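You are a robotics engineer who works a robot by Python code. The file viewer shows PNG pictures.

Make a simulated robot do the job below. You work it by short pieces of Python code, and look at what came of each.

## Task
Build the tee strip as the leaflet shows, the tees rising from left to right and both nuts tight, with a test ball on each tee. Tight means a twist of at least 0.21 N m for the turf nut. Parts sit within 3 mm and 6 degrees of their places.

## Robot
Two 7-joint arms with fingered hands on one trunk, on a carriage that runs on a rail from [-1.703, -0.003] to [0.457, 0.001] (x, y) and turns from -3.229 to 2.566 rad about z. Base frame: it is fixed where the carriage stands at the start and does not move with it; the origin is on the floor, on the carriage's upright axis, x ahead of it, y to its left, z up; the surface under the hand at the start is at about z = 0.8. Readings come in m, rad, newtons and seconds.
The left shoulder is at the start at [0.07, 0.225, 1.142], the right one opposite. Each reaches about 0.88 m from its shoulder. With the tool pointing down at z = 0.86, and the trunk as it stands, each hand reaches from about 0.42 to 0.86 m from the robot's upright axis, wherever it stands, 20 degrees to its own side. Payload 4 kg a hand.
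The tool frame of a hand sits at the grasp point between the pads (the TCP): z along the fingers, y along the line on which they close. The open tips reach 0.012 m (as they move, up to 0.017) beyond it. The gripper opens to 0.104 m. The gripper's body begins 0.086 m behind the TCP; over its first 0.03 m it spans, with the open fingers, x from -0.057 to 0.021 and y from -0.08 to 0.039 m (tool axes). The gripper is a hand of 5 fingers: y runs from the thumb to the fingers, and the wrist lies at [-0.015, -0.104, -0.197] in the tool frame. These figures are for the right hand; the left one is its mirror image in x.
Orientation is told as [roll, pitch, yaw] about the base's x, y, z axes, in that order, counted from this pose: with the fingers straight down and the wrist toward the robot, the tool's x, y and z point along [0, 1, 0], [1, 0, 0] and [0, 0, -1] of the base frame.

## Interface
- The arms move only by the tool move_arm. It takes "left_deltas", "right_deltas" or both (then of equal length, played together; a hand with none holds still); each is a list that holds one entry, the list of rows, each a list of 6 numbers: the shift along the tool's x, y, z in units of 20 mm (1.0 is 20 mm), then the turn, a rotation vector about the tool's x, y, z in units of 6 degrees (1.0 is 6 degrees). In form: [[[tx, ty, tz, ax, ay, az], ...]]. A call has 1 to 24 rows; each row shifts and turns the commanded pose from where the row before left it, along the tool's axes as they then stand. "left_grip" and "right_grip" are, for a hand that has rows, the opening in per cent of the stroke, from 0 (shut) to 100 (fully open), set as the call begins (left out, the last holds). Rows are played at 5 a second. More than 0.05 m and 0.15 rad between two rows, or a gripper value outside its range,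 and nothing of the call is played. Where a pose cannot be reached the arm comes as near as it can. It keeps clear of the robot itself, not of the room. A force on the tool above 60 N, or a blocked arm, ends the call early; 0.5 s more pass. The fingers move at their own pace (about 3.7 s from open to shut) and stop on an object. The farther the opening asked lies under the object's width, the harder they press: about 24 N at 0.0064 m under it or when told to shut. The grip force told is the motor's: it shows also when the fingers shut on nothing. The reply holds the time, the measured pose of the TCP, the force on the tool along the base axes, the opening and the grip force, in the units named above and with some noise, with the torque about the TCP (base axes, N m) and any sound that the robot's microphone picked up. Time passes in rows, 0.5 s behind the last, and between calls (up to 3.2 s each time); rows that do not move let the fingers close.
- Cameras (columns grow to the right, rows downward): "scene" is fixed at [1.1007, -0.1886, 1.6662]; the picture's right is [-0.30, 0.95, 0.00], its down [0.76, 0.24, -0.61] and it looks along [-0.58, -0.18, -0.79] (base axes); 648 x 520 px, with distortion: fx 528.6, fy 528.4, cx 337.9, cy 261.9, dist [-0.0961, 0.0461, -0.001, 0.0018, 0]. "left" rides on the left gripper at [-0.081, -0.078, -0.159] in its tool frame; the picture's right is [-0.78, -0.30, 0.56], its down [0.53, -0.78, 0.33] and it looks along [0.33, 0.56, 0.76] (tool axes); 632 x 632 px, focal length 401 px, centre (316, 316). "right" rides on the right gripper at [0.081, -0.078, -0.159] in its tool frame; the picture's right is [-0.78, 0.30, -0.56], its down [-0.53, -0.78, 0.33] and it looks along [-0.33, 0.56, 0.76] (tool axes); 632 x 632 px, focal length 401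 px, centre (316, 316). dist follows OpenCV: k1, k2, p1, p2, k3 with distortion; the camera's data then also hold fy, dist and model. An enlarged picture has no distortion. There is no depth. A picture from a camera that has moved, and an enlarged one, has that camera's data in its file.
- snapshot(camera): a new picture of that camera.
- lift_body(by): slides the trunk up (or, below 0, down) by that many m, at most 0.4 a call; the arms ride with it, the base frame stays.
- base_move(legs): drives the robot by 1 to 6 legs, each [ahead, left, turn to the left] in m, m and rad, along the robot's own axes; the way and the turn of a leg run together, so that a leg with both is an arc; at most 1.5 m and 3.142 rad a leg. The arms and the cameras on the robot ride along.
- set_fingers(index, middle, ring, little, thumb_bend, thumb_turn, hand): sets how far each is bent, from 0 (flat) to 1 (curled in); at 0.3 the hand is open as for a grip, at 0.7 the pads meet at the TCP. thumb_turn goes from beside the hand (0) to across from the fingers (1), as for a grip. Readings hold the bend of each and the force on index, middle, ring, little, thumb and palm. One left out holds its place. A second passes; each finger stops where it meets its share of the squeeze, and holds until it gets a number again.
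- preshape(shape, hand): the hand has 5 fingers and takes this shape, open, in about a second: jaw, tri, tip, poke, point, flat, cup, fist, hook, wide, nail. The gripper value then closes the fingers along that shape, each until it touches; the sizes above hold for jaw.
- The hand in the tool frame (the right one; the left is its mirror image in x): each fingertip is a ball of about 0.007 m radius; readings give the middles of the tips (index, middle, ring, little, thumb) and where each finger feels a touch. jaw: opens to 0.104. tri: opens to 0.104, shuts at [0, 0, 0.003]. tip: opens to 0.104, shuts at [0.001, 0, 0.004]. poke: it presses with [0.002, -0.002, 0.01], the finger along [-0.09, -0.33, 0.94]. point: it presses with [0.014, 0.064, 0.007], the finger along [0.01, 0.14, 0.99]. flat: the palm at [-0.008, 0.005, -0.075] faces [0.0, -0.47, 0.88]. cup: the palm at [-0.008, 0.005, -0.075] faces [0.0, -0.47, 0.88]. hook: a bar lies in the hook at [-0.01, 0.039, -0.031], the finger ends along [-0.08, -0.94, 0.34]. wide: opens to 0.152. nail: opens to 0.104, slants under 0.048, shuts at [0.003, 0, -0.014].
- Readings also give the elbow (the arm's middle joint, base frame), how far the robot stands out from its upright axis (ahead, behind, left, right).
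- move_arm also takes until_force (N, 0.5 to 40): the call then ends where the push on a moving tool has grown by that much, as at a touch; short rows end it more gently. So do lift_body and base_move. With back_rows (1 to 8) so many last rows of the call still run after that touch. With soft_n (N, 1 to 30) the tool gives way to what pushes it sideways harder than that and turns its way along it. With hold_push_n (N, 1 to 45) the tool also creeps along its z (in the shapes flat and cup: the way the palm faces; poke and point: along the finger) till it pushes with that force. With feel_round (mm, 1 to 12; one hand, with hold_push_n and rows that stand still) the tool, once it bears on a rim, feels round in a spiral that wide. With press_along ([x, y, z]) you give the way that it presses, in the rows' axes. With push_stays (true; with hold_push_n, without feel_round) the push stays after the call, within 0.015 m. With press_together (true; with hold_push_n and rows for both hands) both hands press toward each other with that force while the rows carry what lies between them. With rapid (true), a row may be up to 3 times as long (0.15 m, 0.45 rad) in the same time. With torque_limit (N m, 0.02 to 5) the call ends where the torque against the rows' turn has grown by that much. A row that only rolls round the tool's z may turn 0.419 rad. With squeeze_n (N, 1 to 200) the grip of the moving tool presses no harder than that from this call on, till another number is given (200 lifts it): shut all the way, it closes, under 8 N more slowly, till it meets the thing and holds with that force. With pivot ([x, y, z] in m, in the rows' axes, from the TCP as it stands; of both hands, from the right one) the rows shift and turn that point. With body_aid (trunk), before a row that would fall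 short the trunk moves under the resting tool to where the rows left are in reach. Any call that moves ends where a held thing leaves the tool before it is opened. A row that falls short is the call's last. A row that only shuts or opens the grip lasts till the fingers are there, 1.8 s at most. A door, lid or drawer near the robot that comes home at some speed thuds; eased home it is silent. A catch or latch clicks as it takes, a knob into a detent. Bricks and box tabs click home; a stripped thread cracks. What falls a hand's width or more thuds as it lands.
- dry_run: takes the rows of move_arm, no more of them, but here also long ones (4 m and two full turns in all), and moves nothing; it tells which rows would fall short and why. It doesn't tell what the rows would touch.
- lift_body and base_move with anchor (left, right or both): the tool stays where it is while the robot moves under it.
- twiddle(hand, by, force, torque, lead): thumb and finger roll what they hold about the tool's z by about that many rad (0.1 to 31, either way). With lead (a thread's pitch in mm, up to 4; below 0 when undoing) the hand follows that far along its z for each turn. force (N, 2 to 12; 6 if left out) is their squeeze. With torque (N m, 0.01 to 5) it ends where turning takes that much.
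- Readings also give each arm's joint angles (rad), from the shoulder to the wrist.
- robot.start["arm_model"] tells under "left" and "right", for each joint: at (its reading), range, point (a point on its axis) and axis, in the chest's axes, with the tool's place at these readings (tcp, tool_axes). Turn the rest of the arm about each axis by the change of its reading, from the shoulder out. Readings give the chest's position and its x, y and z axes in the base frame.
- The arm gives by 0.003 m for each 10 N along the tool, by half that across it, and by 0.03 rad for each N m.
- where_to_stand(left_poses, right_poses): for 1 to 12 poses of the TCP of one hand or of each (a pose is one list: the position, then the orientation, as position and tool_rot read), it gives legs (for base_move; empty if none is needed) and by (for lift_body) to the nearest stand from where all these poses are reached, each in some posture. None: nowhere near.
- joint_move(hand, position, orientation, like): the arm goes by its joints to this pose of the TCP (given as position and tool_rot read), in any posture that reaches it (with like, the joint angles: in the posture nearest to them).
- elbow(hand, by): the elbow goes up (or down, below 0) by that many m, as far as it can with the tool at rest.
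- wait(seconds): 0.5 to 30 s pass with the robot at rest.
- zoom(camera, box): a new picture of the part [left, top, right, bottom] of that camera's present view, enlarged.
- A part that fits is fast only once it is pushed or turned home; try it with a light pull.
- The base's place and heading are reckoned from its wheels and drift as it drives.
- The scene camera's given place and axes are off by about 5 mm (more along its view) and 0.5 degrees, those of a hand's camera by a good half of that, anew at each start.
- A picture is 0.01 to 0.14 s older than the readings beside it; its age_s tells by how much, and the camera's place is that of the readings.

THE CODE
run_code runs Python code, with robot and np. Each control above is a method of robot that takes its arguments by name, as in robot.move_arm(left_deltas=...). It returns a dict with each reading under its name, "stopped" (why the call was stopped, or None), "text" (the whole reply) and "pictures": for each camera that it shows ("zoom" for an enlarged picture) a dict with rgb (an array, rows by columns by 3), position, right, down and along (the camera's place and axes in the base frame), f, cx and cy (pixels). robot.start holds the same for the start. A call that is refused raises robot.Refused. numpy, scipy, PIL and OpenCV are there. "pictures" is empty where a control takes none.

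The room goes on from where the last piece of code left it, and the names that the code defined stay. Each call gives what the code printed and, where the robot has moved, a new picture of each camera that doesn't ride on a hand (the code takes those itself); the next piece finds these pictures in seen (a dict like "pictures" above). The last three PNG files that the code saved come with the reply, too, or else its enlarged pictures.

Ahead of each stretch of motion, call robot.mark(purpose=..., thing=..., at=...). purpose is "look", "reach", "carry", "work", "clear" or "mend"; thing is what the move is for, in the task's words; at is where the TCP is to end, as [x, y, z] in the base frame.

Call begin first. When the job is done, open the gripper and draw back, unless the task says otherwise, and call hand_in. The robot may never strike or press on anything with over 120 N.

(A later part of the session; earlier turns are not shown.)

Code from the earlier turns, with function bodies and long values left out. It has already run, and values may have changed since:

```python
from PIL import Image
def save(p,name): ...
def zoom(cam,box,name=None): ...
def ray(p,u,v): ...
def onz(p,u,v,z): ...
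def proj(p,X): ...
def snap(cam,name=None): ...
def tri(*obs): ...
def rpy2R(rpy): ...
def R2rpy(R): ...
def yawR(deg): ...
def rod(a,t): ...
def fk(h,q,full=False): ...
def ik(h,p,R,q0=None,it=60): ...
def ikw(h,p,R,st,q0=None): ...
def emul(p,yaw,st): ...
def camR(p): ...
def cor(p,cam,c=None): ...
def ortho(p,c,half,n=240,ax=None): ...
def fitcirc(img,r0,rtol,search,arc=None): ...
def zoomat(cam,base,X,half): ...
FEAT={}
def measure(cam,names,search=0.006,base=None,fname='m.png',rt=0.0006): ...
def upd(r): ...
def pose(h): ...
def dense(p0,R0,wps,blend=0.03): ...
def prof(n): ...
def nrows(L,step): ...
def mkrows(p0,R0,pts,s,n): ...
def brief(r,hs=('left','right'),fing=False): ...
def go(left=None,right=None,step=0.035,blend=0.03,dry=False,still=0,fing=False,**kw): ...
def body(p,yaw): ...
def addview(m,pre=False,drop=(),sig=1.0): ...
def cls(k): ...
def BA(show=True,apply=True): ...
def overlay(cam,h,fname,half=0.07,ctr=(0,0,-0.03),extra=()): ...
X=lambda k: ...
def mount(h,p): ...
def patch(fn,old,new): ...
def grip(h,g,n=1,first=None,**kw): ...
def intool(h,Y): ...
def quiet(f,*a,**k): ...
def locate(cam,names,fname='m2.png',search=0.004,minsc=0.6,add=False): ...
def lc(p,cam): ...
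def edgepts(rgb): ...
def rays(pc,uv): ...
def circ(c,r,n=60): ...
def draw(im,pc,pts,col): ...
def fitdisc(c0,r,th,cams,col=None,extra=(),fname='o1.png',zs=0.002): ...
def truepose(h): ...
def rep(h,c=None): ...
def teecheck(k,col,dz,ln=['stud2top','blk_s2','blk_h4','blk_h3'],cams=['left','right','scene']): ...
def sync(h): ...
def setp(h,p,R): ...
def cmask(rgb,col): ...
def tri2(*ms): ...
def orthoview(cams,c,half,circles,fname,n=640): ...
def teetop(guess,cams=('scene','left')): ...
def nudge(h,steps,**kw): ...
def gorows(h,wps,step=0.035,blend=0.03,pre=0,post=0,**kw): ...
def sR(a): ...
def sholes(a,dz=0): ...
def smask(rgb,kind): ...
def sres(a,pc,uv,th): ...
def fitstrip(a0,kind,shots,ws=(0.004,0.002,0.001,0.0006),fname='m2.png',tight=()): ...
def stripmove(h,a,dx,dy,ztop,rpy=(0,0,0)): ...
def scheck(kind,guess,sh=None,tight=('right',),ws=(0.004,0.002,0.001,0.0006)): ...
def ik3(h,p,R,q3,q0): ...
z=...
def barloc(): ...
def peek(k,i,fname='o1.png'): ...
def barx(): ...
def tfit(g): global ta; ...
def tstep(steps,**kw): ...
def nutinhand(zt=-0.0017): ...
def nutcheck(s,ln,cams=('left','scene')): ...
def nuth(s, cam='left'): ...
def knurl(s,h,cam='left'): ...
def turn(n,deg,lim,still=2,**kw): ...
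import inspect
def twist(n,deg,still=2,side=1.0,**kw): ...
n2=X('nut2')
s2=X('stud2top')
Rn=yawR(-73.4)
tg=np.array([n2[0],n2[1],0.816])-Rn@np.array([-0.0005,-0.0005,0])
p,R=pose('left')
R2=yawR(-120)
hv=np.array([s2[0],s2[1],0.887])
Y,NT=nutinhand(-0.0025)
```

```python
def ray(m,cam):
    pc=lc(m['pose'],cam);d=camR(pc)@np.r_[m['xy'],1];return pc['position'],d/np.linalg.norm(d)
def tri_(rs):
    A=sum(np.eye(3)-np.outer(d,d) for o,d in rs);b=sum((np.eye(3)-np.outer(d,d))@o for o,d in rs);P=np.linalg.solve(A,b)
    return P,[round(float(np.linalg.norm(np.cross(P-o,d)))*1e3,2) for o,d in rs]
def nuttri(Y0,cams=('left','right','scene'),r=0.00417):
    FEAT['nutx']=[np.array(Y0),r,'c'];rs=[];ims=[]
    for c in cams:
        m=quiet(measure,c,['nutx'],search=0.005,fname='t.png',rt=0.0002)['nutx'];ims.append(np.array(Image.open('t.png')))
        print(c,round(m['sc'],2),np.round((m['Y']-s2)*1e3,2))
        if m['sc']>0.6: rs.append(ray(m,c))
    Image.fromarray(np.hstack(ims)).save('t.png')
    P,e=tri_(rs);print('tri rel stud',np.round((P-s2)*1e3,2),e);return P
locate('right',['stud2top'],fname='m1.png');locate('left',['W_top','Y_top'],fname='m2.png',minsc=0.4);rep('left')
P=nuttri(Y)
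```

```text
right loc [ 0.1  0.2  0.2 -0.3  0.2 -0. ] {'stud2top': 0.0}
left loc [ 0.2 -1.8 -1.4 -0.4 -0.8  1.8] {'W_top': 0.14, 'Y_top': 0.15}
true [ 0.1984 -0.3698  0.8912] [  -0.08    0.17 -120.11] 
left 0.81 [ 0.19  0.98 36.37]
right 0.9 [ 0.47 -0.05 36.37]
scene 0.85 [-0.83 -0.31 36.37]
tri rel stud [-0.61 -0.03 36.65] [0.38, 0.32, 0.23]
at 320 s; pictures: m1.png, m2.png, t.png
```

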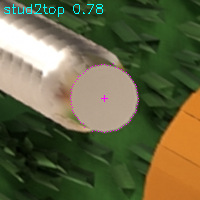

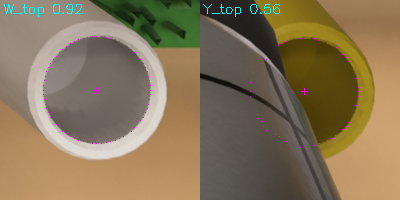

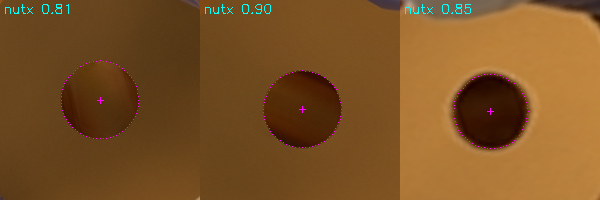

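```python
r=nudge('left',[(0.3,0,-5),(0.3,0,-5),(0,0,-5)]+[(0,0,-2.5)]*8,until_force=3)
p,R=pose('left')
locate('left',['W_top','Y_top'],fname='m2.png',minsc=0.6);rep('left')
Y,NT=nutinhand(-0.0025);print((Y-s2)*1e3)
P=nuttri(Y)
snap('left','l.png');z=zoomat('right',snap('right'),s2+[0,0,0.01],0.06);save(z,'r.png')
```

```text
t 323.3 stopped stopped in row 11 (left hand): the force on the tool changed by as much as was asked; the commanded pose now lies on the row's line, as far along as the tool got
left [0.1993, -0.3708, 0.857] [  -0.23    0.17 -119.98] F [-0.1, 0.5, 1.6] T [0.04, -0.01, -0.01] w 0.0286 g 10.0 q [0.562, 0.105, -1.468, 1.703, 0.04, -1.278, 1.007] el [0.5821, -0.2432, 1.0464]
    {'left_shape': 'tip', 'left_bend': [0.6, 1.0, 1.0, 1.0, 0.59, 1.0], 'left_finger forces': [9.3, 0.0, 0.1, 0.0, 9.1, 0.0], 'left_fingertips': [[-0.0001, 0.0203, 0.0032], [0.0085, -0.0019, -0.0584], [0.0247, -0.0036, -0.0659], [0.0373, -0.0057, -0.0712], [-0.0004, -0.0201, 0.0028]], 'left_touch': [[-0.0007, 0.0164, 0.0031], None, None, None, [0.0016, -0.0153, 0.0034]]}
    {"left joints allow a turn about the tool's z of": [2.618, -0.698], 'stopped in row 11 (left hand)': "the force on the tool changed by as much as was asked; the commanded pose now lies on the row's line, as far along as the tool got"}
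left loc [ 1.1 -1.6 -1.1 -0.8 -0.5  2.2] {'W_top': 0.17, 'Y_top': 0.2}
true [ 0.1986 -0.3698  0.8579] [  -0.12    0.17 -120.03] 
Traceback (most recent call last):
  File "code118", line 4, in <module>
    Y,NT=nutinhand(-0.0025);print((Y-s2)*1e3)
         ~~~~~~~~~^^^^^^^^^
  File "code94", line 6, in nutinhand
    Y=onz(dict(lc(m['pose'],'left'),f=1,cx=0,cy=0),*m['xy'],p[2]-zt);print('nut in tool',R.T@(Y-p),round(m['sc'],2),round(m['r']*1e3,2));return Y,R.T@(Y-p)
  File "code2", line 11, in onz
    o,d=ray(p,u,v); return o+d*(z-o[2])/d[2]
        ~~~^^^^^^^
TypeError: ray() takes 2 positional arguments but 3 were given
at 323 s; pictures: scene, m2.png, m3.png
```

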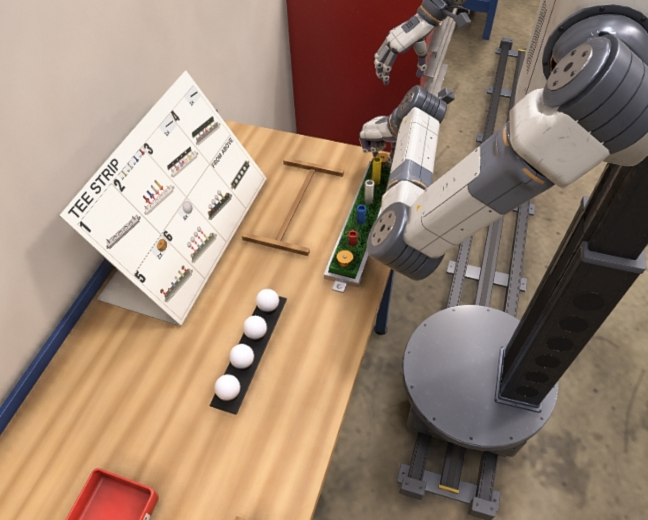

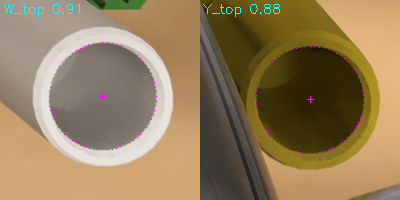

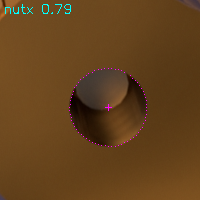

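```python
import linecache
src=linecache.getlines('code2');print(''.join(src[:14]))
mray=ray
i=[k for k,l in enumerate(src) if l.startswith('def ray')][0];j=i+1
while src[j].startswith(' '): j+=1
exec(''.join(src[i:j]))
exec(inspect.getsource(nuttri).replace('ray(m,c)','mray(m,c)'))
Y,NT=nutinhand(-0.0025);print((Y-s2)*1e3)
P=nuttri(Y,cams=('left','right'))
snap('left','l.png');z=zoomat('right',snap('right'),s2+[0,0,0.01],0.06);save(z,'r.png')
```

```text
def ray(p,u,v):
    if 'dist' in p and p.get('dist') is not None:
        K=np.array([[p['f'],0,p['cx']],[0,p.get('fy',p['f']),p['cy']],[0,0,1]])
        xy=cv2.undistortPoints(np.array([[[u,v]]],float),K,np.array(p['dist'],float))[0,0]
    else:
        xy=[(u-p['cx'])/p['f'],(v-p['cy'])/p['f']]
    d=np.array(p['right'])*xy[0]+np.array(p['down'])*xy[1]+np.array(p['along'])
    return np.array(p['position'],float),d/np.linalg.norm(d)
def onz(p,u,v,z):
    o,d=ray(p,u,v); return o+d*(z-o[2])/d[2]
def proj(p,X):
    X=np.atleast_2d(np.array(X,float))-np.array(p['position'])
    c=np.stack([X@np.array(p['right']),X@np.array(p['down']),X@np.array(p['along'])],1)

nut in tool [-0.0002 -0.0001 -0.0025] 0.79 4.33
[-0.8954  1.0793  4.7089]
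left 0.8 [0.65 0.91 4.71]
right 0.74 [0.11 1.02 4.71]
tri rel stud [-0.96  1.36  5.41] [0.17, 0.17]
at 323 s; pictures: t.png, l.png, r.png
```

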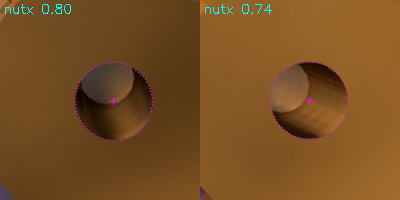

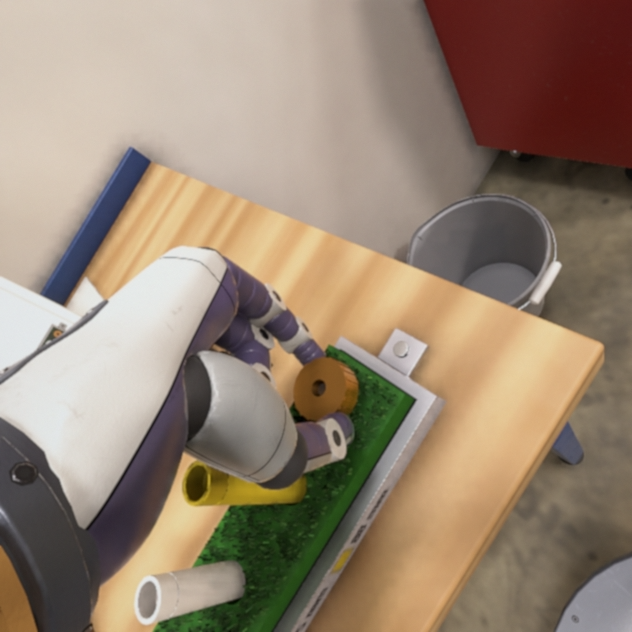

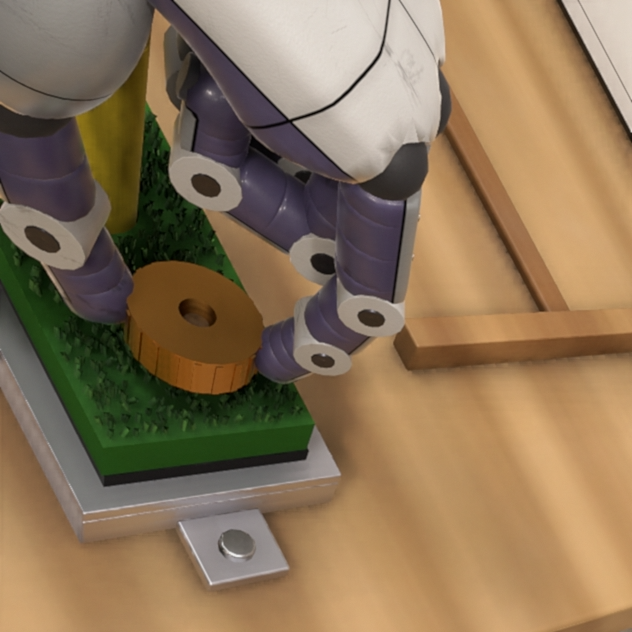

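```python
robot.mark(purpose='work',thing='second turf nut',at=[float(s2[0]),float(s2[1]),0.852])
r=upd(robot.twiddle(hand='left',by=12,force=6,lead=1.25));brief(r,['left'],True);print(r['text'][-400:])
locate('left',['W_top','Y_top'],fname='m2.png',minsc=0.6);rep('left',s2)
h=nuth(s2);h=nuth(s2,'right')
z=zoomat('left',snap('left'),s2+[0,0,0.0],0.04);save(z,'l.png');z=zoomat('right',snap('right'),s2+[0,0,0.01],0.06);save(z,'r.png')
```

```text
t 361.2 stopped None
left [0.1998, -0.3707, 0.8549] [  -0.23    0.17 -119.98] F [-0.2, -0.2, -0.8] T [-0.02, -0.01, 0.01] w 0.0364 g 0.1 q [0.56, 0.105, -1.468, 1.696, 0.038, -1.271, 1.007] el [0.5821, -0.2432, 1.0464]
    {'left_shape': 'tip', 'left_bend': [0.57, 0.95, 0.98, 0.99, 0.57, 1.0], 'left_finger forces': [0.0, 0.0, 0.0, 0.0, 0.0, 0.0], 'left_fingertips': [[-0.0007, 0.0233, 0.003], [0.0085, -0.0027, -0.0512], [0.0253, -0.0057, -0.0586], [0.0367, -0.0059, -0.0659], [0.0006, -0.0252, 0.0023]]}
    {'fingers rolled': 11.973, 'strokes': 19}
]]
right_joint angles: [0.204, 1.621, -0.949, 2.138, 0.932, -0.297, 0.297]
right_elbow: [-0.2281, -0.0974, 1.3356]
trunk travel left (down, up): [-0.828, 0.112]
robot x, y, heading: [0.3333, 0.0005, -1.542]
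stands out: [0.444, 0.228, 0.345, 2.261]
chest position: [0.3348, -0.0007, 1.333]
chest axes: [[0.0296, -0.9996, 0.0], [0.9996, 0.0296, 0.0], [0.0, 0.0, 1.0]]
fingers rolled: 11.973
strokes: 19
left loc [ 0.3 -0.9 -2.3 -1.4 -1.2  2.9] {'W_top': 0.21, 'Y_top': 0.22}
true [ 0.1983 -0.3703  0.856 ] [  -0.22    0.14 -120.07] [ 0.0012 -0.0002  0.0003]
nut top over stud top mm 0.83 [np.float64(0.75), np.float64(0.85)]
nut top over stud top mm 0.86 [np.float64(0.75), np.float64(0.83)]
at 361 s; pictures: scene, m3.png, l.png, r.png
```

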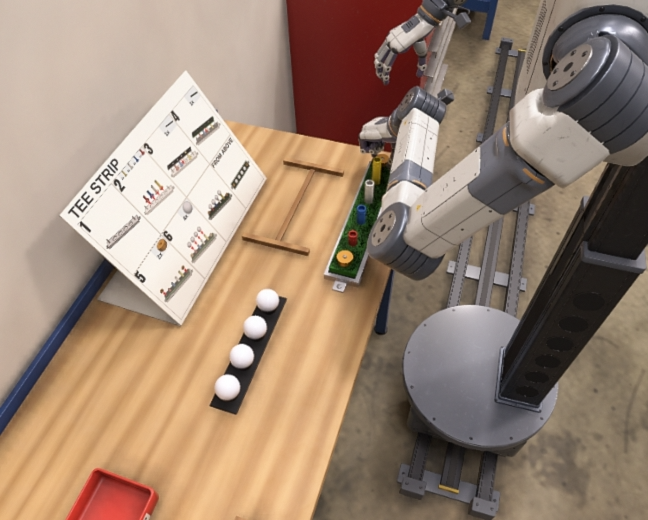

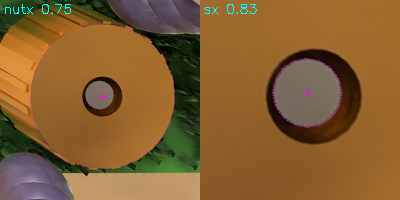

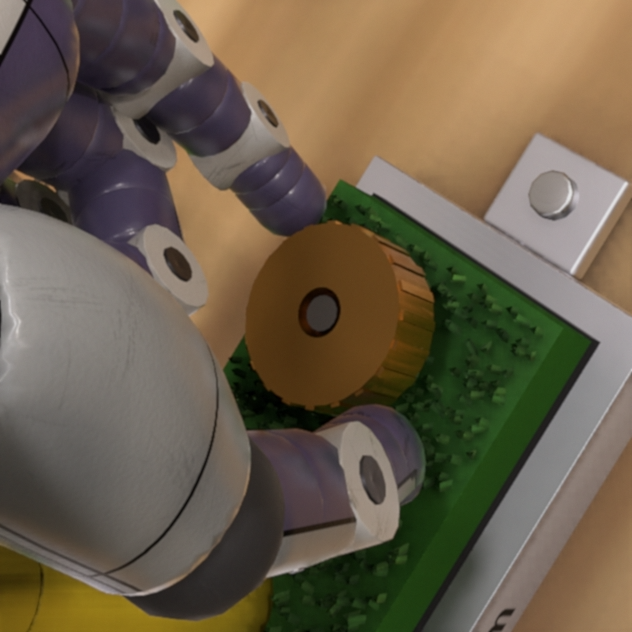

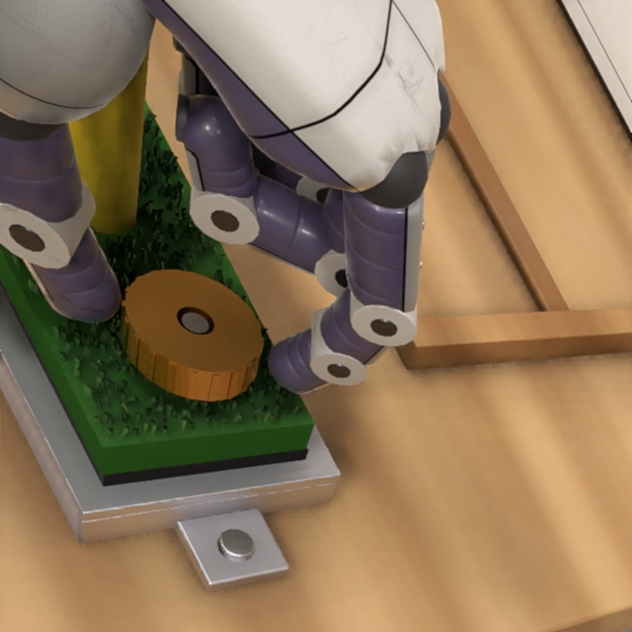

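```python
r=upd(robot.twiddle(hand='left',by=10.5,force=6,lead=2.0));brief(r,['left'],True);print(r['text'][-300:])
locate('left',['W_top','Y_top','stud2top'],fname='m2.png',minsc=0.6);rep('left',s2)
h=nuth(s2,'right');h=nuth(s2)
im0=knurl(s2,h); Image.fromarray(im0).save('k0.png')
z=zoomat('left',snap('left'),s2+[0,0,0.0],0.04);save(z,'l.png');z=zoomat('right',snap('right'),s2+[0,0,0.01],0.06);save(z,'r.png')
```

```text
t 397.5 stopped it turns too hard, or the strokes slip, at about 0.20 N m
left [0.2002, -0.3698, 0.8549] [  -0.23    0.17 -119.98] F [1.5, -0.1, 0.2] T [0.0, 0.01, 0.01] w 0.0381 g 0.1 q [0.557, 0.105, -1.47, 1.695, 0.037, -1.269, 1.007] el [0.5835, -0.2449, 1.0477]
    {'left_shape': 'tip', 'left_bend': [0.56, 0.95, 0.97, 0.98, 0.56, 1.0], 'left_finger forces': [0.0, 0.0, 0.0, 0.0, 0.0, 0.1], 'left_fingertips': [[-0.0031, 0.0247, 0.0033], [0.0074, -0.0032, -0.0509], [0.0244, -0.0058, -0.058], [0.0366, -0.0076, -0.0645], [0.0035, -0.0275, 0.0026]]}
    {'left_mean force': [-0.22, -0.03, 0.03], 'right_mean force': [-0.17, 0.01, 0.09], 'fingers rolled': 10.332, 'strokes': 17}
x, y, heading: [0.3333, 0.0005, -1.542]
stands out: [0.444, 0.228, 0.345, 2.261]
chest position: [0.3348, -0.0008, 1.333]
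chest axes: [[0.0296, -0.9996, 0.0], [0.9996, 0.0296, 0.0], [0.0, 0.0, 1.0]]
fingers rolled: 10.332
strokes: 17
stopped: it turns too hard, or the strokes slip, at about 0.20 N m
left loc [-0.  -0.6 -0.6 -2.6 -2.6  0.5] {'W_top': 0.18, 'Y_top': 0.43, 'stud2top': 0.11}
true [ 0.1996 -0.371   0.8537] [  -0.08    0.16 -119.91] [-0.0003 -0.0002 -0.002 ]
nut top over stud top mm -1.04 [np.float64(0.78), np.float64(0.83)]
nut top over stud top mm -1.08 [np.float64(0.73), np.float64(0.85)]
at 398 s; pictures: scene, k0.png, l.png, r.png
```

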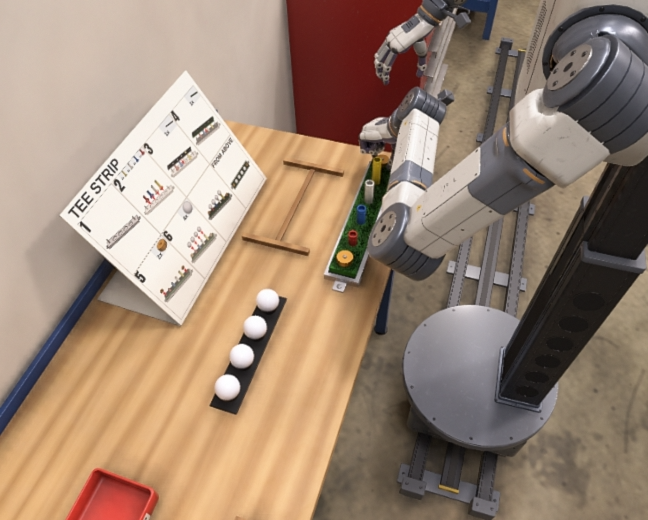

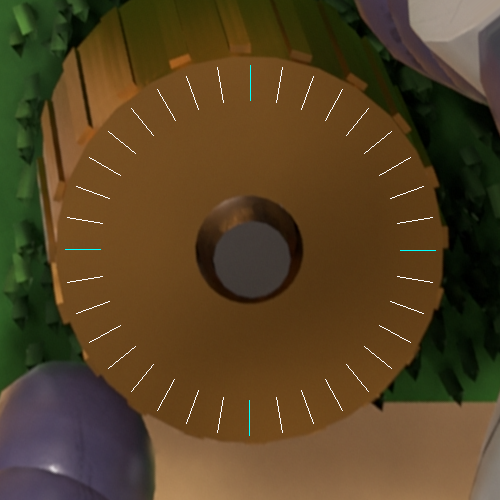

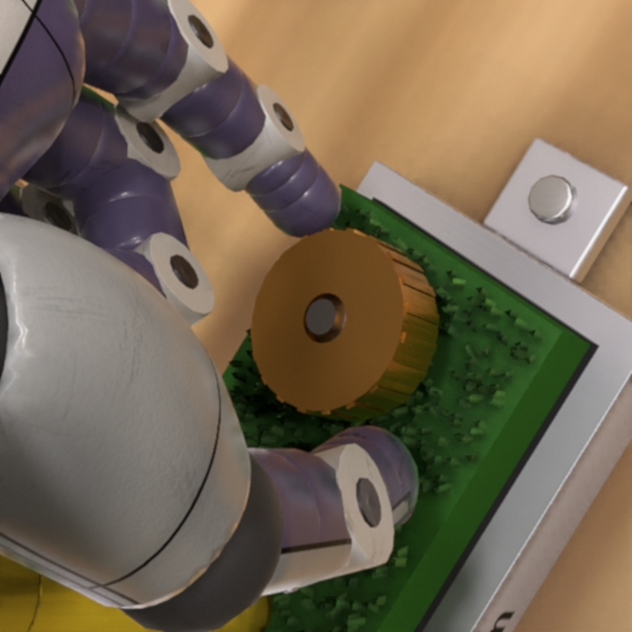

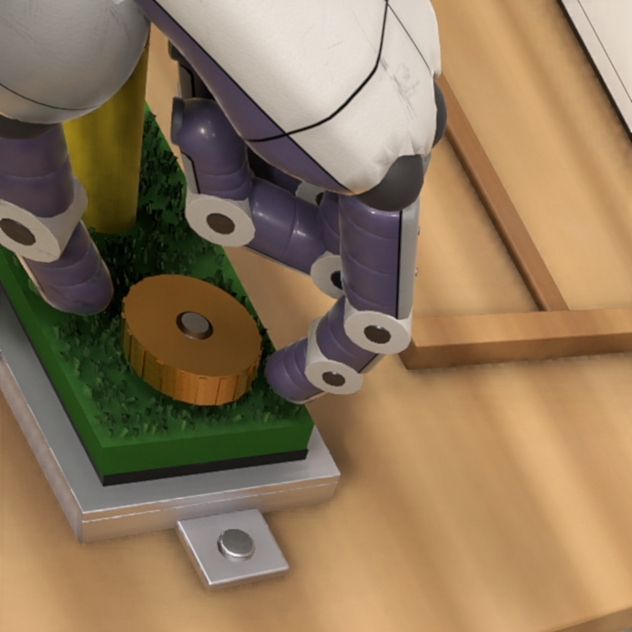

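```python
tg=np.array([s2[0],s2[1],0.8512]);R2=yawR(-115)
robot.mark(purpose='reach',thing='second turf nut',at=tg.tolist())
r=nudge('left',[(0,0,6,0,0,0),(0,0,9,0,0,3),(0,0,6,0,0,2)])
r=upd(robot.preshape(shape='tri',hand='left'));brief(r,['left'],True)
locate('left',['W_top','Y_top','stud2top'],fname='m2.png',minsc=0.7);p,R=sync('left')
r=gorows('left',[(tg+[0,0,0.01],R2),(tg,R2)],step=0.005,blend=0.01,post=1,left_grip=44)
locate('left',['W_top','Y_top','stud2top'],fname='m2.png',minsc=0.7);rep('left',np.array([s2[0],s2[1],0.8485]))
overlay('left','left','o1.png',half=0.05,ctr=(0,0,0));z=zoomat('right',snap('right'),s2+[0,0,0.01],0.06);save(z,'r.png')
```

```text
t 398.7 stopped None
left [0.2003, -0.3707, 0.8764] [  -0.34    0.17 -115.16] F [1.0, -0.5, 0.0] T [0.02, 0.0, 0.02] w 0.0375 g 0.0 q [0.548, 0.082, -1.436, 1.742, 0.009, -1.381, 1.051] el [0.5764, -0.2428, 1.0456]
    {'left_shape': 'tip', 'left_bend': [0.56, 0.93, 0.95, 0.96, 0.55, 1.0], 'left_finger forces': [0.0, 0.1, 0.0, 0.0, 0.0, 0.1], 'left_fingertips': [[-0.0005, 0.0256, 0.0045], [0.0091, -0.0037, -0.0468], [0.0248, -0.007, -0.0553], [0.036, -0.0082, -0.0624], [0.0004, -0.0254, 0.0034]]}
    {"left joints allow a turn about the tool's z of": [2.793, -0.524]}
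t 399.6 stopped None
left [0.2006, -0.3706, 0.876] [  -0.34    0.17 -115.16] F [-0.2, 0.5, -0.6] T [0.02, 0.01, -0.02] w 0.0982 g 0.0 q [0.548, 0.082, -1.438, 1.742, 0.01, -1.381, 1.051] el [0.5764, -0.2428, 1.0456]
    {'left_shape': 'tri', 'left_bend': [0.32, 0.33, 0.95, 0.96, 0.18, 0.98], 'left_finger forces': [0.0, 0.0, 0.0, 0.0, 0.0, 0.1], 'left_fingertips': [[-0.0078, 0.0562, 0.0041], [0.01, 0.055, 0.005], [0.0248, -0.007, -0.0553], [0.036, -0.0082, -0.0624], [-0.0005, -0.0575, 0.0023]]}
left loc [-0.8 -0.  -0.7 -0.3 -0.7  0.8] {'W_top': 0.03, 'stud2top': 0.02}
true [ 0.1997 -0.3708  0.8763] [  -0.25    0.04 -115.17]
t 401.5 stopped None
left [0.1995, -0.3693, 0.8509] [   0.06   -0.11 -114.71] F [0.3, -0.3, 0.6] T [0.01, 0.0, 0.03] w 0.0443 g 0.0 q [0.518, 0.079, -1.454, 1.677, -0.035, -1.321, 1.072] el [0.5743, -0.2326, 1.04]
    {'left_shape': 'tri', 'left_bend': [0.52, 0.53, 0.95, 0.96, 0.52, 1.0], 'left_finger forces': [0.0, 0.0, 0.1, 0.1, 0.1, 0.1], 'left_fingertips': [[-0.0087, 0.0302, 0.0046], [0.0089, 0.03, 0.0034], [0.0248, -0.007, -0.0553], [0.036, -0.0082, -0.0624], [0.0001, -0.0303, 0.0032]]}
    {"left joints allow a turn about the tool's z of": [2.618, -0.524]}
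left loc [-0.9 -0.4 -0.8 -0.1 -0.8  0.7] {'W_top': 0.02, 'stud2top': 0.01}
true [ 0.1994 -0.3706  0.851 ] [   0.08   -0.28 -114.7 ] [0.     0.0001 0.0025]
at 402 s; pictures: scene, m2.png, o1.png, r.png
```

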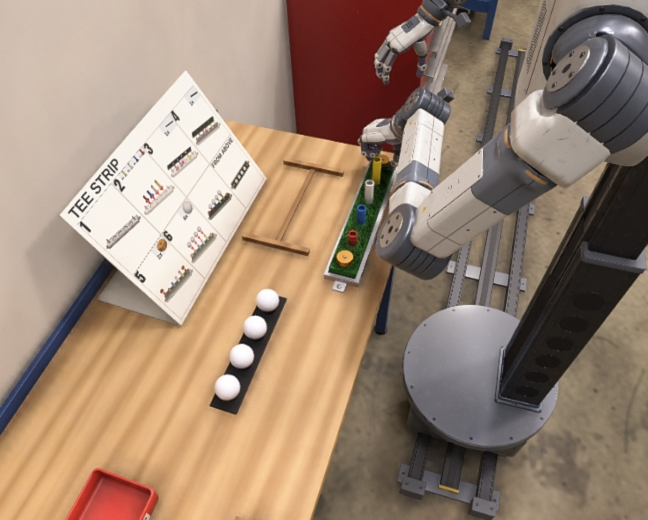

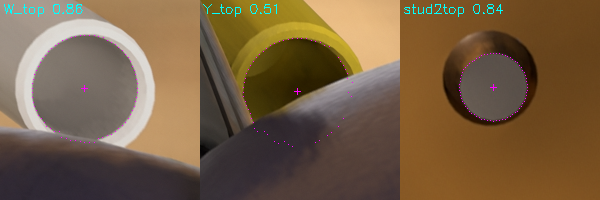

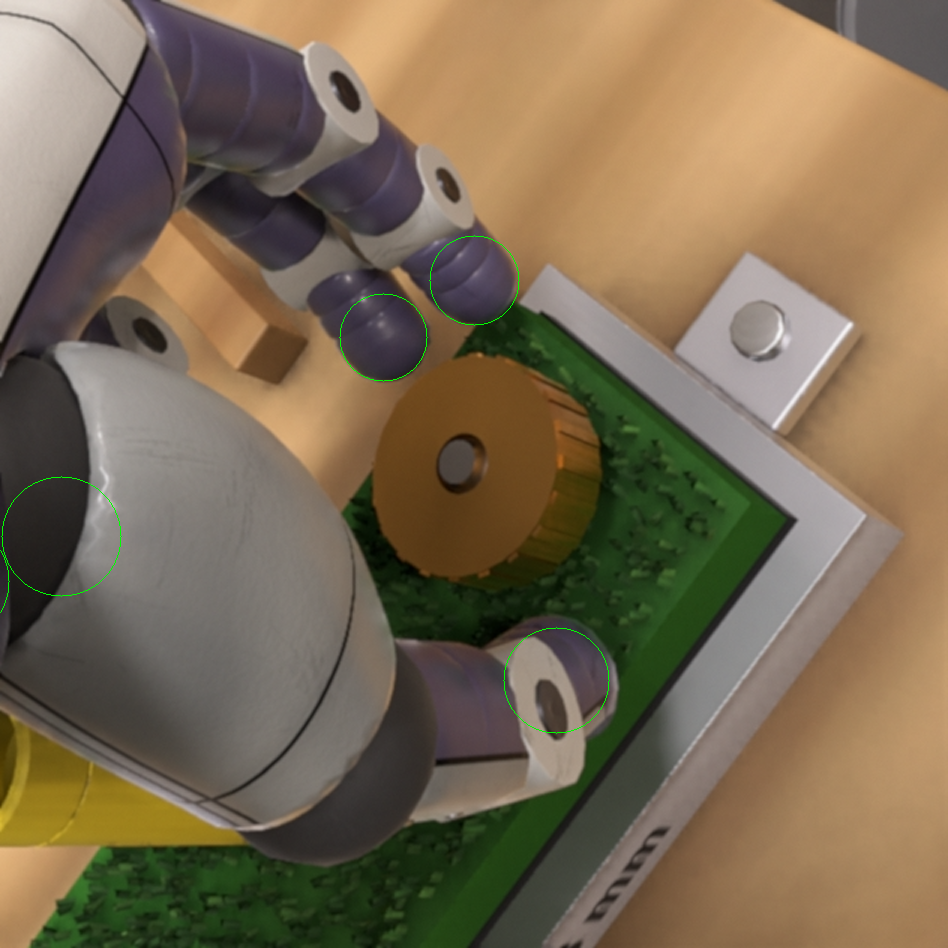

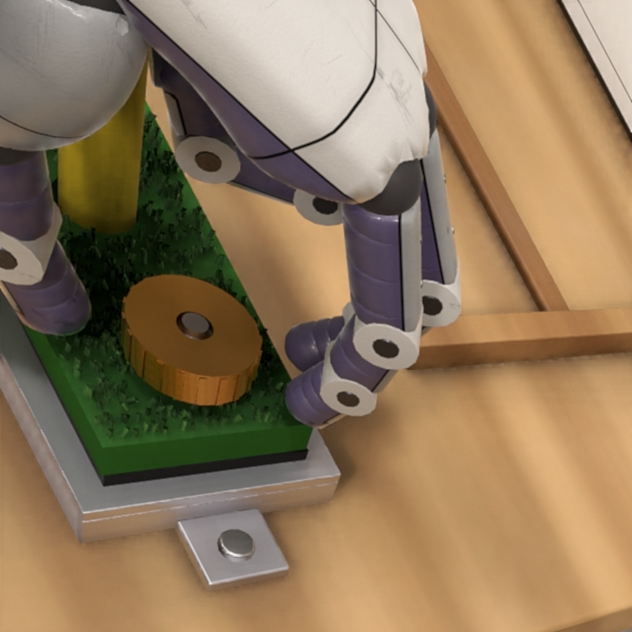

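```python
robot.mark(purpose='work',thing='second turf nut',at=tg.tolist())
imr0=knurl(s2,h,'right')
r=grip('left',0,4,squeeze_n=200)
r=twist(13,2,side=0.1,torque_limit=0.25)
locate('left',['W_top','Y_top','stud2top'],fname='m2.png',minsc=0.7);rep('left',np.array([s2[0],s2[1],0.8485]))
h=nuth(s2,'right');h=nuth(s2)
im1=knurl(s2,h); Image.fromarray(np.hstack([im0,im1])).save('k0.png')
overlay('left','left','o1.png',half=0.05,ctr=(0,0,0));z=zoomat('right',snap('right'),s2+[0,0,0.01],0.06);save(z,'r.png')
```

```text
t 403.6 stopped None
left [0.2, -0.3697, 0.8505] [   0.06   -0.34 -114.71] F [0.1, -0.7, 0.1] T [0.01, 0.06, 0.01] w 0.0195 g 23.5 q [0.518, 0.08, -1.454, 1.677, -0.035, -1.319, 1.072] el [0.5743, -0.2326, 1.04]
    {'left_shape': 'tri', 'left_bend': [0.61, 0.63, 1.0, 1.0, 0.6, 1.0], 'left_finger forces': [12.6, 10.3, 0.0, 0.2, 22.2, 0.0], 'left_fingertips': [[-0.0102, 0.0182, 0.0039], [0.009, 0.0158, 0.0032], [0.0248, -0.006, -0.0625], [0.036, -0.0068, -0.0676], [0.0004, -0.0199, 0.0026]], 'left_touch': [[-0.0091, 0.0138, 0.0036], [0.0069, 0.0128, 0.0034], None, None, [0.0001, -0.0154, 0.0034]]}
    {'left_mean force': [0.06, -0.69, 0.14], 'right_mean force': [-0.03, -0.04, 0.0], "left joints allow a turn about the tool's z of": [2.618, -0.524]}
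t 408.2 stopped stopped in row 13 (left hand): the torque grew by the amount asked; the commanded pose is now the measured one
left [0.1992, -0.3702, 0.8491] [   0.11    0.06 -137.11] F [1.1, -0.8, -0.8] T [-0.04, 0.03, 0.23] w 0.0194 g 24.0 q [0.649, 0.164, -1.518, 1.691, 0.227, -1.072, 0.763] el [0.6028, -0.2657, 1.0644]
    {'left_shape': 'tri', 'left_bend': [0.61, 0.64, 1.0, 1.0, 0.6, 1.0], 'left_finger forces': [13.0, 16.1, 0.1, 0.1, 24.4, 0.0], 'left_fingertips': [[-0.0083, 0.0176, 0.0034], [0.0101, 0.0168, 0.0044], [0.0242, -0.0053, -0.0648], [0.0368, -0.0056, -0.0709], [0.0009, -0.0195, 0.0025]], 'left_touch': [[-0.007, 0.0141, 0.0036], [0.0077, 0.0123, 0.0043], None, None, [0.0006, -0.0146, 0.0025]]}
    {"left joints allow a turn about the tool's z of": [2.269, -0.873], 'stopped in row 13 (left hand)': 'the torque grew by the amount asked; the commanded pose is now the measured one'}
left loc [-0.6  0.8  2.4 -0.6 -0.6  0.1] {'Y_top': 0.06, 'stud2top': 0.07}
true [ 0.1996 -0.3719  0.8491] [   0.05   -0.01 -137.03] [-0.001  -0.0007  0.0006]
nut top over stud top mm -1.22 [np.float64(0.77), np.float64(0.83)]
nut top over stud top mm -1.28 [np.float64(0.7), np.float64(0.86)]
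at 408 s; pictures: scene, k0.png, o1.png, r.png
```

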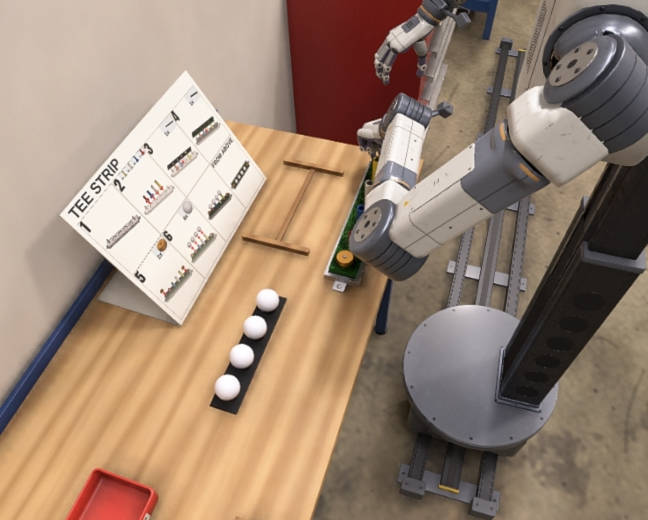

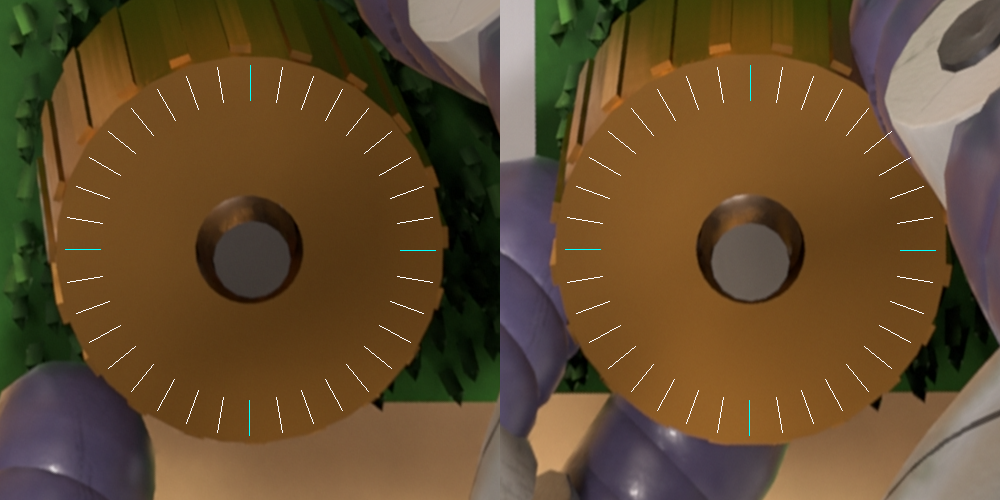

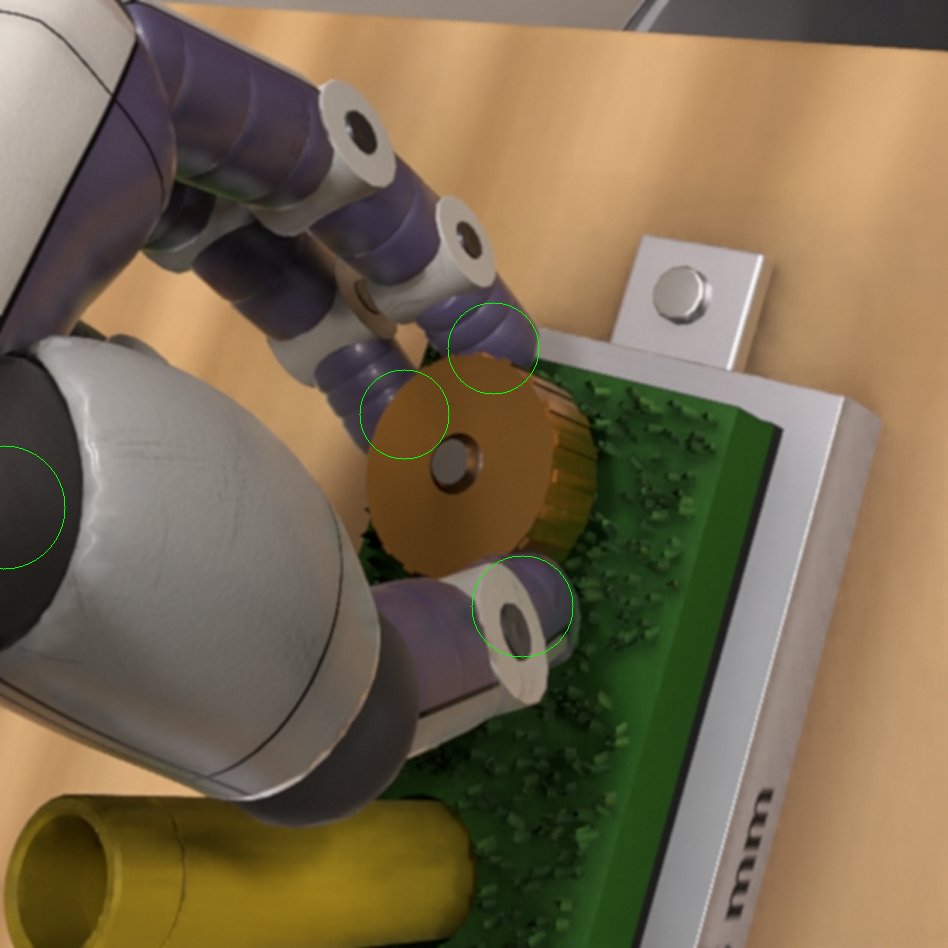

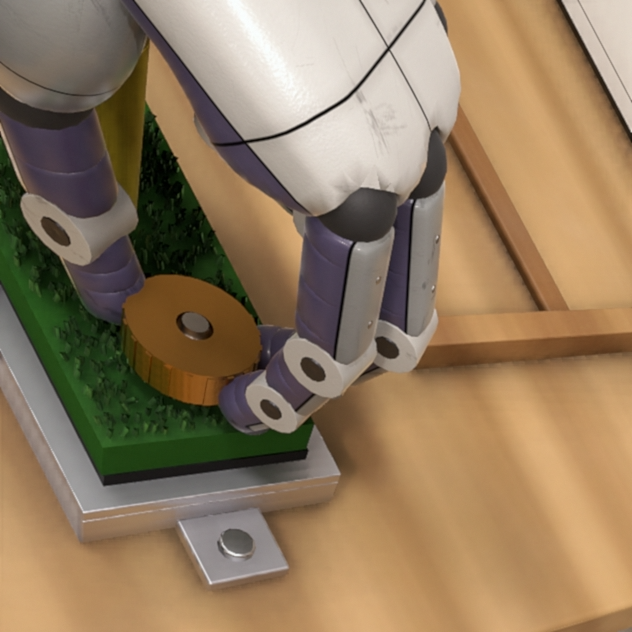

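```python
r=twist(3,1.2,side=0.5)
im2=knurl(s2,h); Image.fromarray(np.hstack([im1,im2])).save('k0.png')
print([l for l in r['text'].split('\n') if 'sound' in l or 'crack' in l])
b=[X('ball%d'%i) for i in(1,2,3,4)]
z=zoomat('scene',snap('scene'),b[1],0.12);save(z,'s.png')
```

```text
t 409.3 stopped None
left [0.1993, -0.3704, 0.8493] [   0.29    0.06 -140.55] F [3.5, -1.8, 0.3] T [0.03, 0.03, 0.25] w 0.0194 g 24.0 q [0.67, 0.171, -1.531, 1.688, 0.272, -1.033, 0.707] el [0.6032, -0.2712, 1.068]
    {'left_shape': 'tri', 'left_bend': [0.61, 0.64, 1.0, 1.0, 0.6, 1.0], 'left_finger forces': [13.1, 15.9, 0.1, 0.0, 24.7, 0.0], 'left_fingertips': [[-0.0083, 0.0176, 0.0034], [0.0099, 0.0148, 0.0041], [0.0242, -0.0053, -0.0648], [0.0368, -0.0056, -0.0709], [0.0009, -0.0195, 0.0025]], 'left_touch': [[-0.0071, 0.0154, 0.0038], [0.0078, 0.0117, 0.0037], None, None, [0.001, -0.0148, 0.003]]}
    {'left_mean force': [3.03, -1.71, 0.1], 'right_mean force': [-0.13, 0.5, 0.14], "left joints allow a turn about the tool's z of": [2.094, -1.047]}
[]
at 409 s; pictures: scene, m3.png, k0.png, s.png
```

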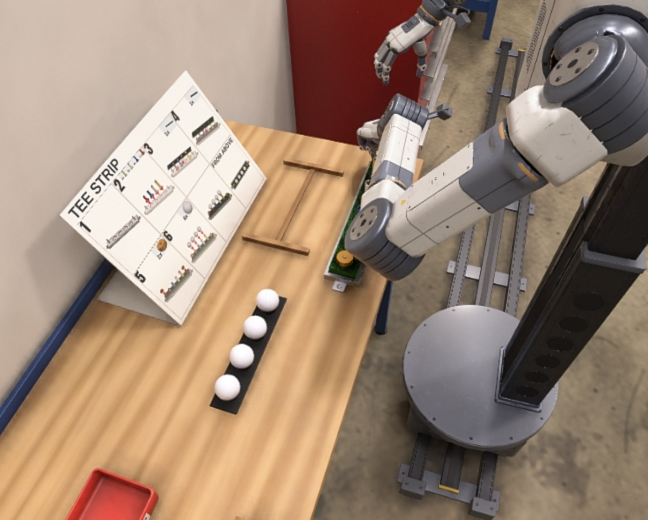

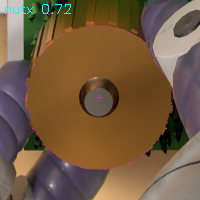

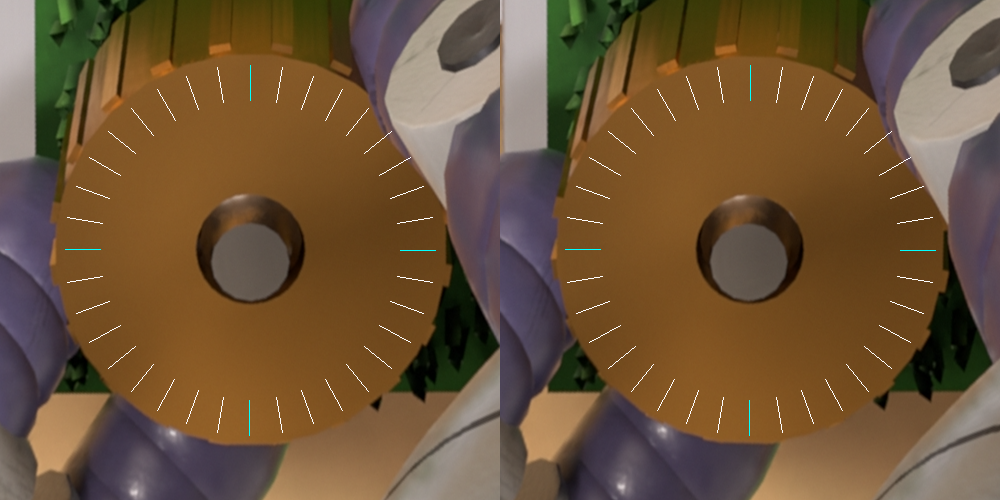

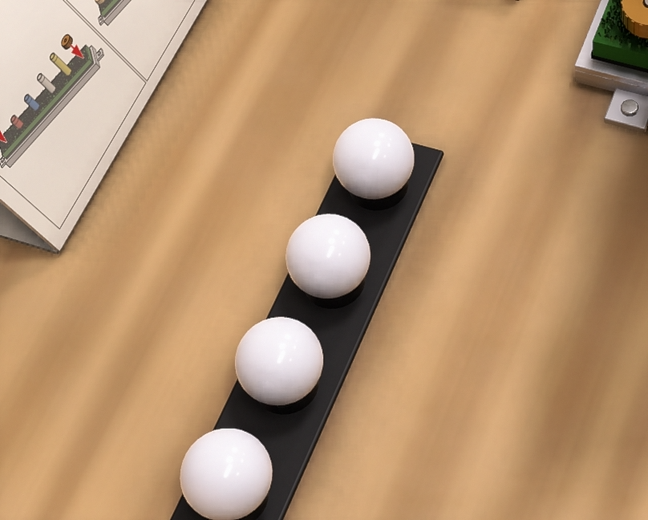

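```python
Ts=[]
for i in range(3):
    r=upd(robot.wait(seconds=0.5));Ts.append(r['left_ft_torque']);print(r['time'],r['left_ft_torque'],r['left_ft_force'],{k:v for k,v in r.items() if 'mean' in k})
print(np.mean(Ts,0))
locate('left',['W_top','Y_top','stud2top'],fname='m2.png',minsc=0.7);rep('left',np.array([s2[0],s2[1],0.8485]))
im3=knurl(s2,h); Image.fromarray(np.hstack([im2,im3])).save('k0.png')
```

```text
409.8 [-0.03, 0.04, 0.35] [3.5, -1.6, 0.0] {'left_mean force': [3.28, -1.91, -0.15], 'right_mean force': [0.1, -0.02, 0.16]}
410.3 [-0.04, -0.02, 0.33] [2.8, -1.1, -0.1] {'left_mean force': [2.87, -1.87, 0.13], 'right_mean force': [-0.38, -0.1, -0.02]}
410.8 [-0.03, -0.03, 0.29] [3.1, -2.2, -0.1] {'left_mean force': [2.56, -1.45, -0.42], 'right_mean force': [-0.35, 0.06, 0.26]}
[-0.0333 -0.0033  0.3233]
left loc [-0.4  0.2  0.6 -0.1 -0.4  0.1] {'Y_top': 0.02, 'stud2top': 0.03}
true [ 0.1997 -0.3722  0.849 ] [   0.16   -0.18 -140.66] [-0.0014 -0.0008  0.0005]
at 411 s; pictures: scene, m2.png, m3.png, k0.png
```

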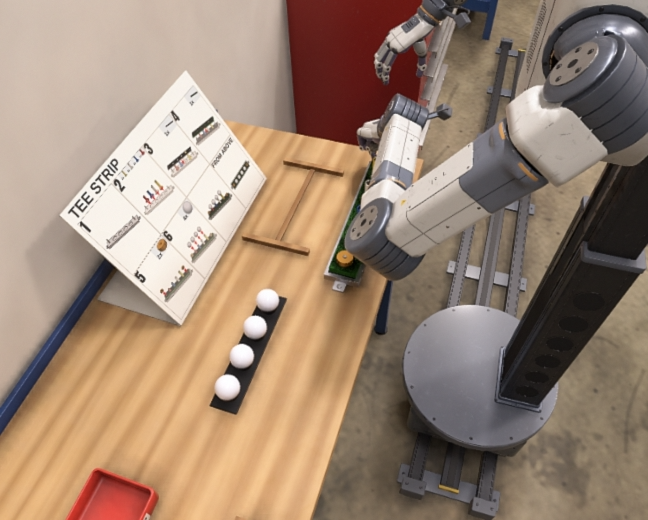

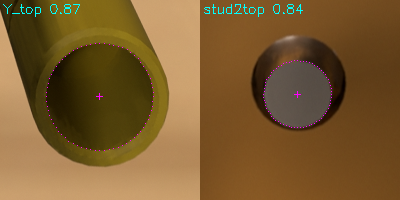

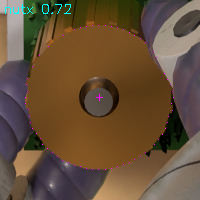

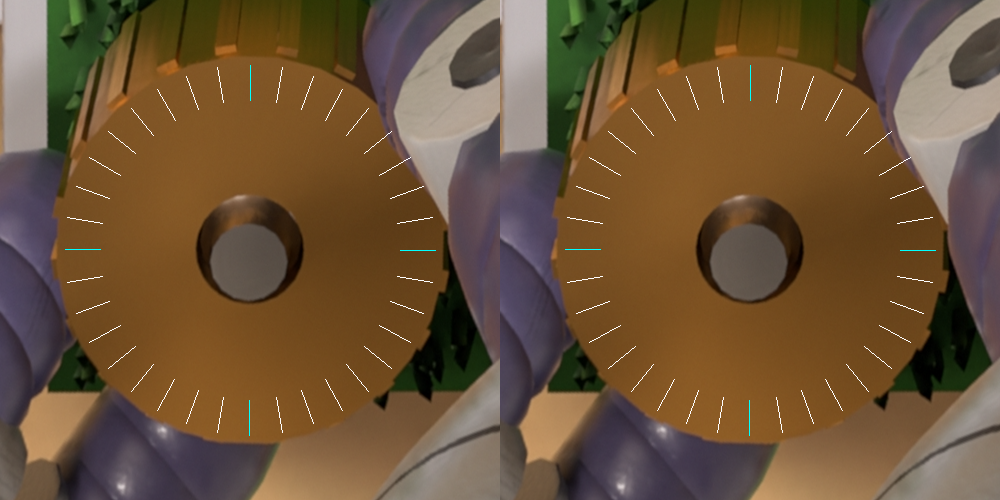

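```python
robot.mark(purpose='clear',thing='second turf nut',at=[0.1997,-0.372,0.849])
r=grip('left',44,1)
setp('left',[0.1993,-0.3716,0.849],rpy2R(np.radians([0.1,0.0,-140.7])));p,R=pose('left')
B=X('ball1');RB=yawR(-90)
robot.mark(purpose='reach',thing='test ball',at=(B+[0,0,0.002]).tolist())
r=gorows('left',[(p+[0,0,0.10],R),([0.32,-0.42,0.955],yawR(-122)),([B[0],B[1],0.94],RB),([B[0],B[1],0.88],RB)],step=0.038,blend=0.035,left_grip=62)
snap('left','l.png')
m=measure('scene',['ball1','ball2','ball3','ball4'],fname='m1.png')
locate('left',['ball1','stud1top','R_top'],fname='m2.png',search=0.005);rep('left',B)
```

```text
t 412.4 stopped None
left [0.1984, -0.369, 0.851] [   0.23    0.   -141.23] F [0.1, 0.1, -0.1] T [-0.01, 0.0, -0.02] w 0.0453 g 0.0 q [0.674, 0.173, -1.532, 1.688, 0.278, -1.028, 0.7] el [0.6079, -0.2732, 1.0676]
    {'left_shape': 'tri', 'left_bend': [0.52, 0.52, 0.95, 0.97, 0.52, 1.0], 'left_finger forces': [0.0, 0.1, 0.1, 0.1, 0.1, 0.1], 'left_fingertips': [[-0.0094, 0.03, 0.004], [0.0087, 0.0296, 0.0044], [0.0252, -0.0065, -0.0559], [0.036, -0.0085, -0.0635], [0.0004, -0.0313, 0.0027]]}
    {'left_mean force': [0.72, -0.47, -0.32], 'right_mean force': [-0.19, 0.1, 0.14], "left joints allow a turn about the tool's z of": [2.094, -1.047]}
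t 416.4 stopped None
left [0.6183, -0.488, 0.8821] [ -0.06   0.17 -90.87] F [-0.4, -0.7, -0.6] T [-0.02, 0.01, 0.02] w 0.0638 g 0.0 q [0.553, 1.026, -1.124, 1.899, 0.382, -0.906, 1.065] el [0.8449, -0.1591, 1.1747]
    {'left_shape': 'tri', 'left_bend': [0.45, 0.45, 0.95, 0.96, 0.46, 1.0], 'left_finger forces': [0.0, 0.0, 0.0, 0.1, 0.1, 0.1], 'left_fingertips': [[-0.0095, 0.0388, 0.0046], [0.0089, 0.0399, 0.003], [0.0252, -0.0065, -0.0559], [0.0356, -0.0077, -0.0612], [0.0018, -0.0397, 0.0033]]}
    {"left joints allow a turn about the tool's z of": [0.698, -2.269]}
ball1      [ 0.6216 -0.4846  0.8312] d [ 0.1 -0.  -0.1] r 21.38 sc 0.88
ball2      [ 0.6835 -0.4844  0.8313] d [-0.1 -0.   0. ] r 21.36 sc 0.88
ball3      [ 0.7456 -0.4843  0.8313] d [-0. -0.  0.] r 21.34 sc 0.88
ball4      [ 0.8076 -0.4841  0.8312] d [ 0. -0.  0.] r 21.34 sc 0.90
left loc [ 0.6 -0.1 -0.   0.1  0.6 -0.1] {'ball1': 0.01}
true [ 0.6194 -0.4896  0.8803] [ -0.05   0.07 -90.92] [ 0.0021 -0.005   0.049 ]
at 416 s; pictures: scene, l.png, m1.png, m2.png
```

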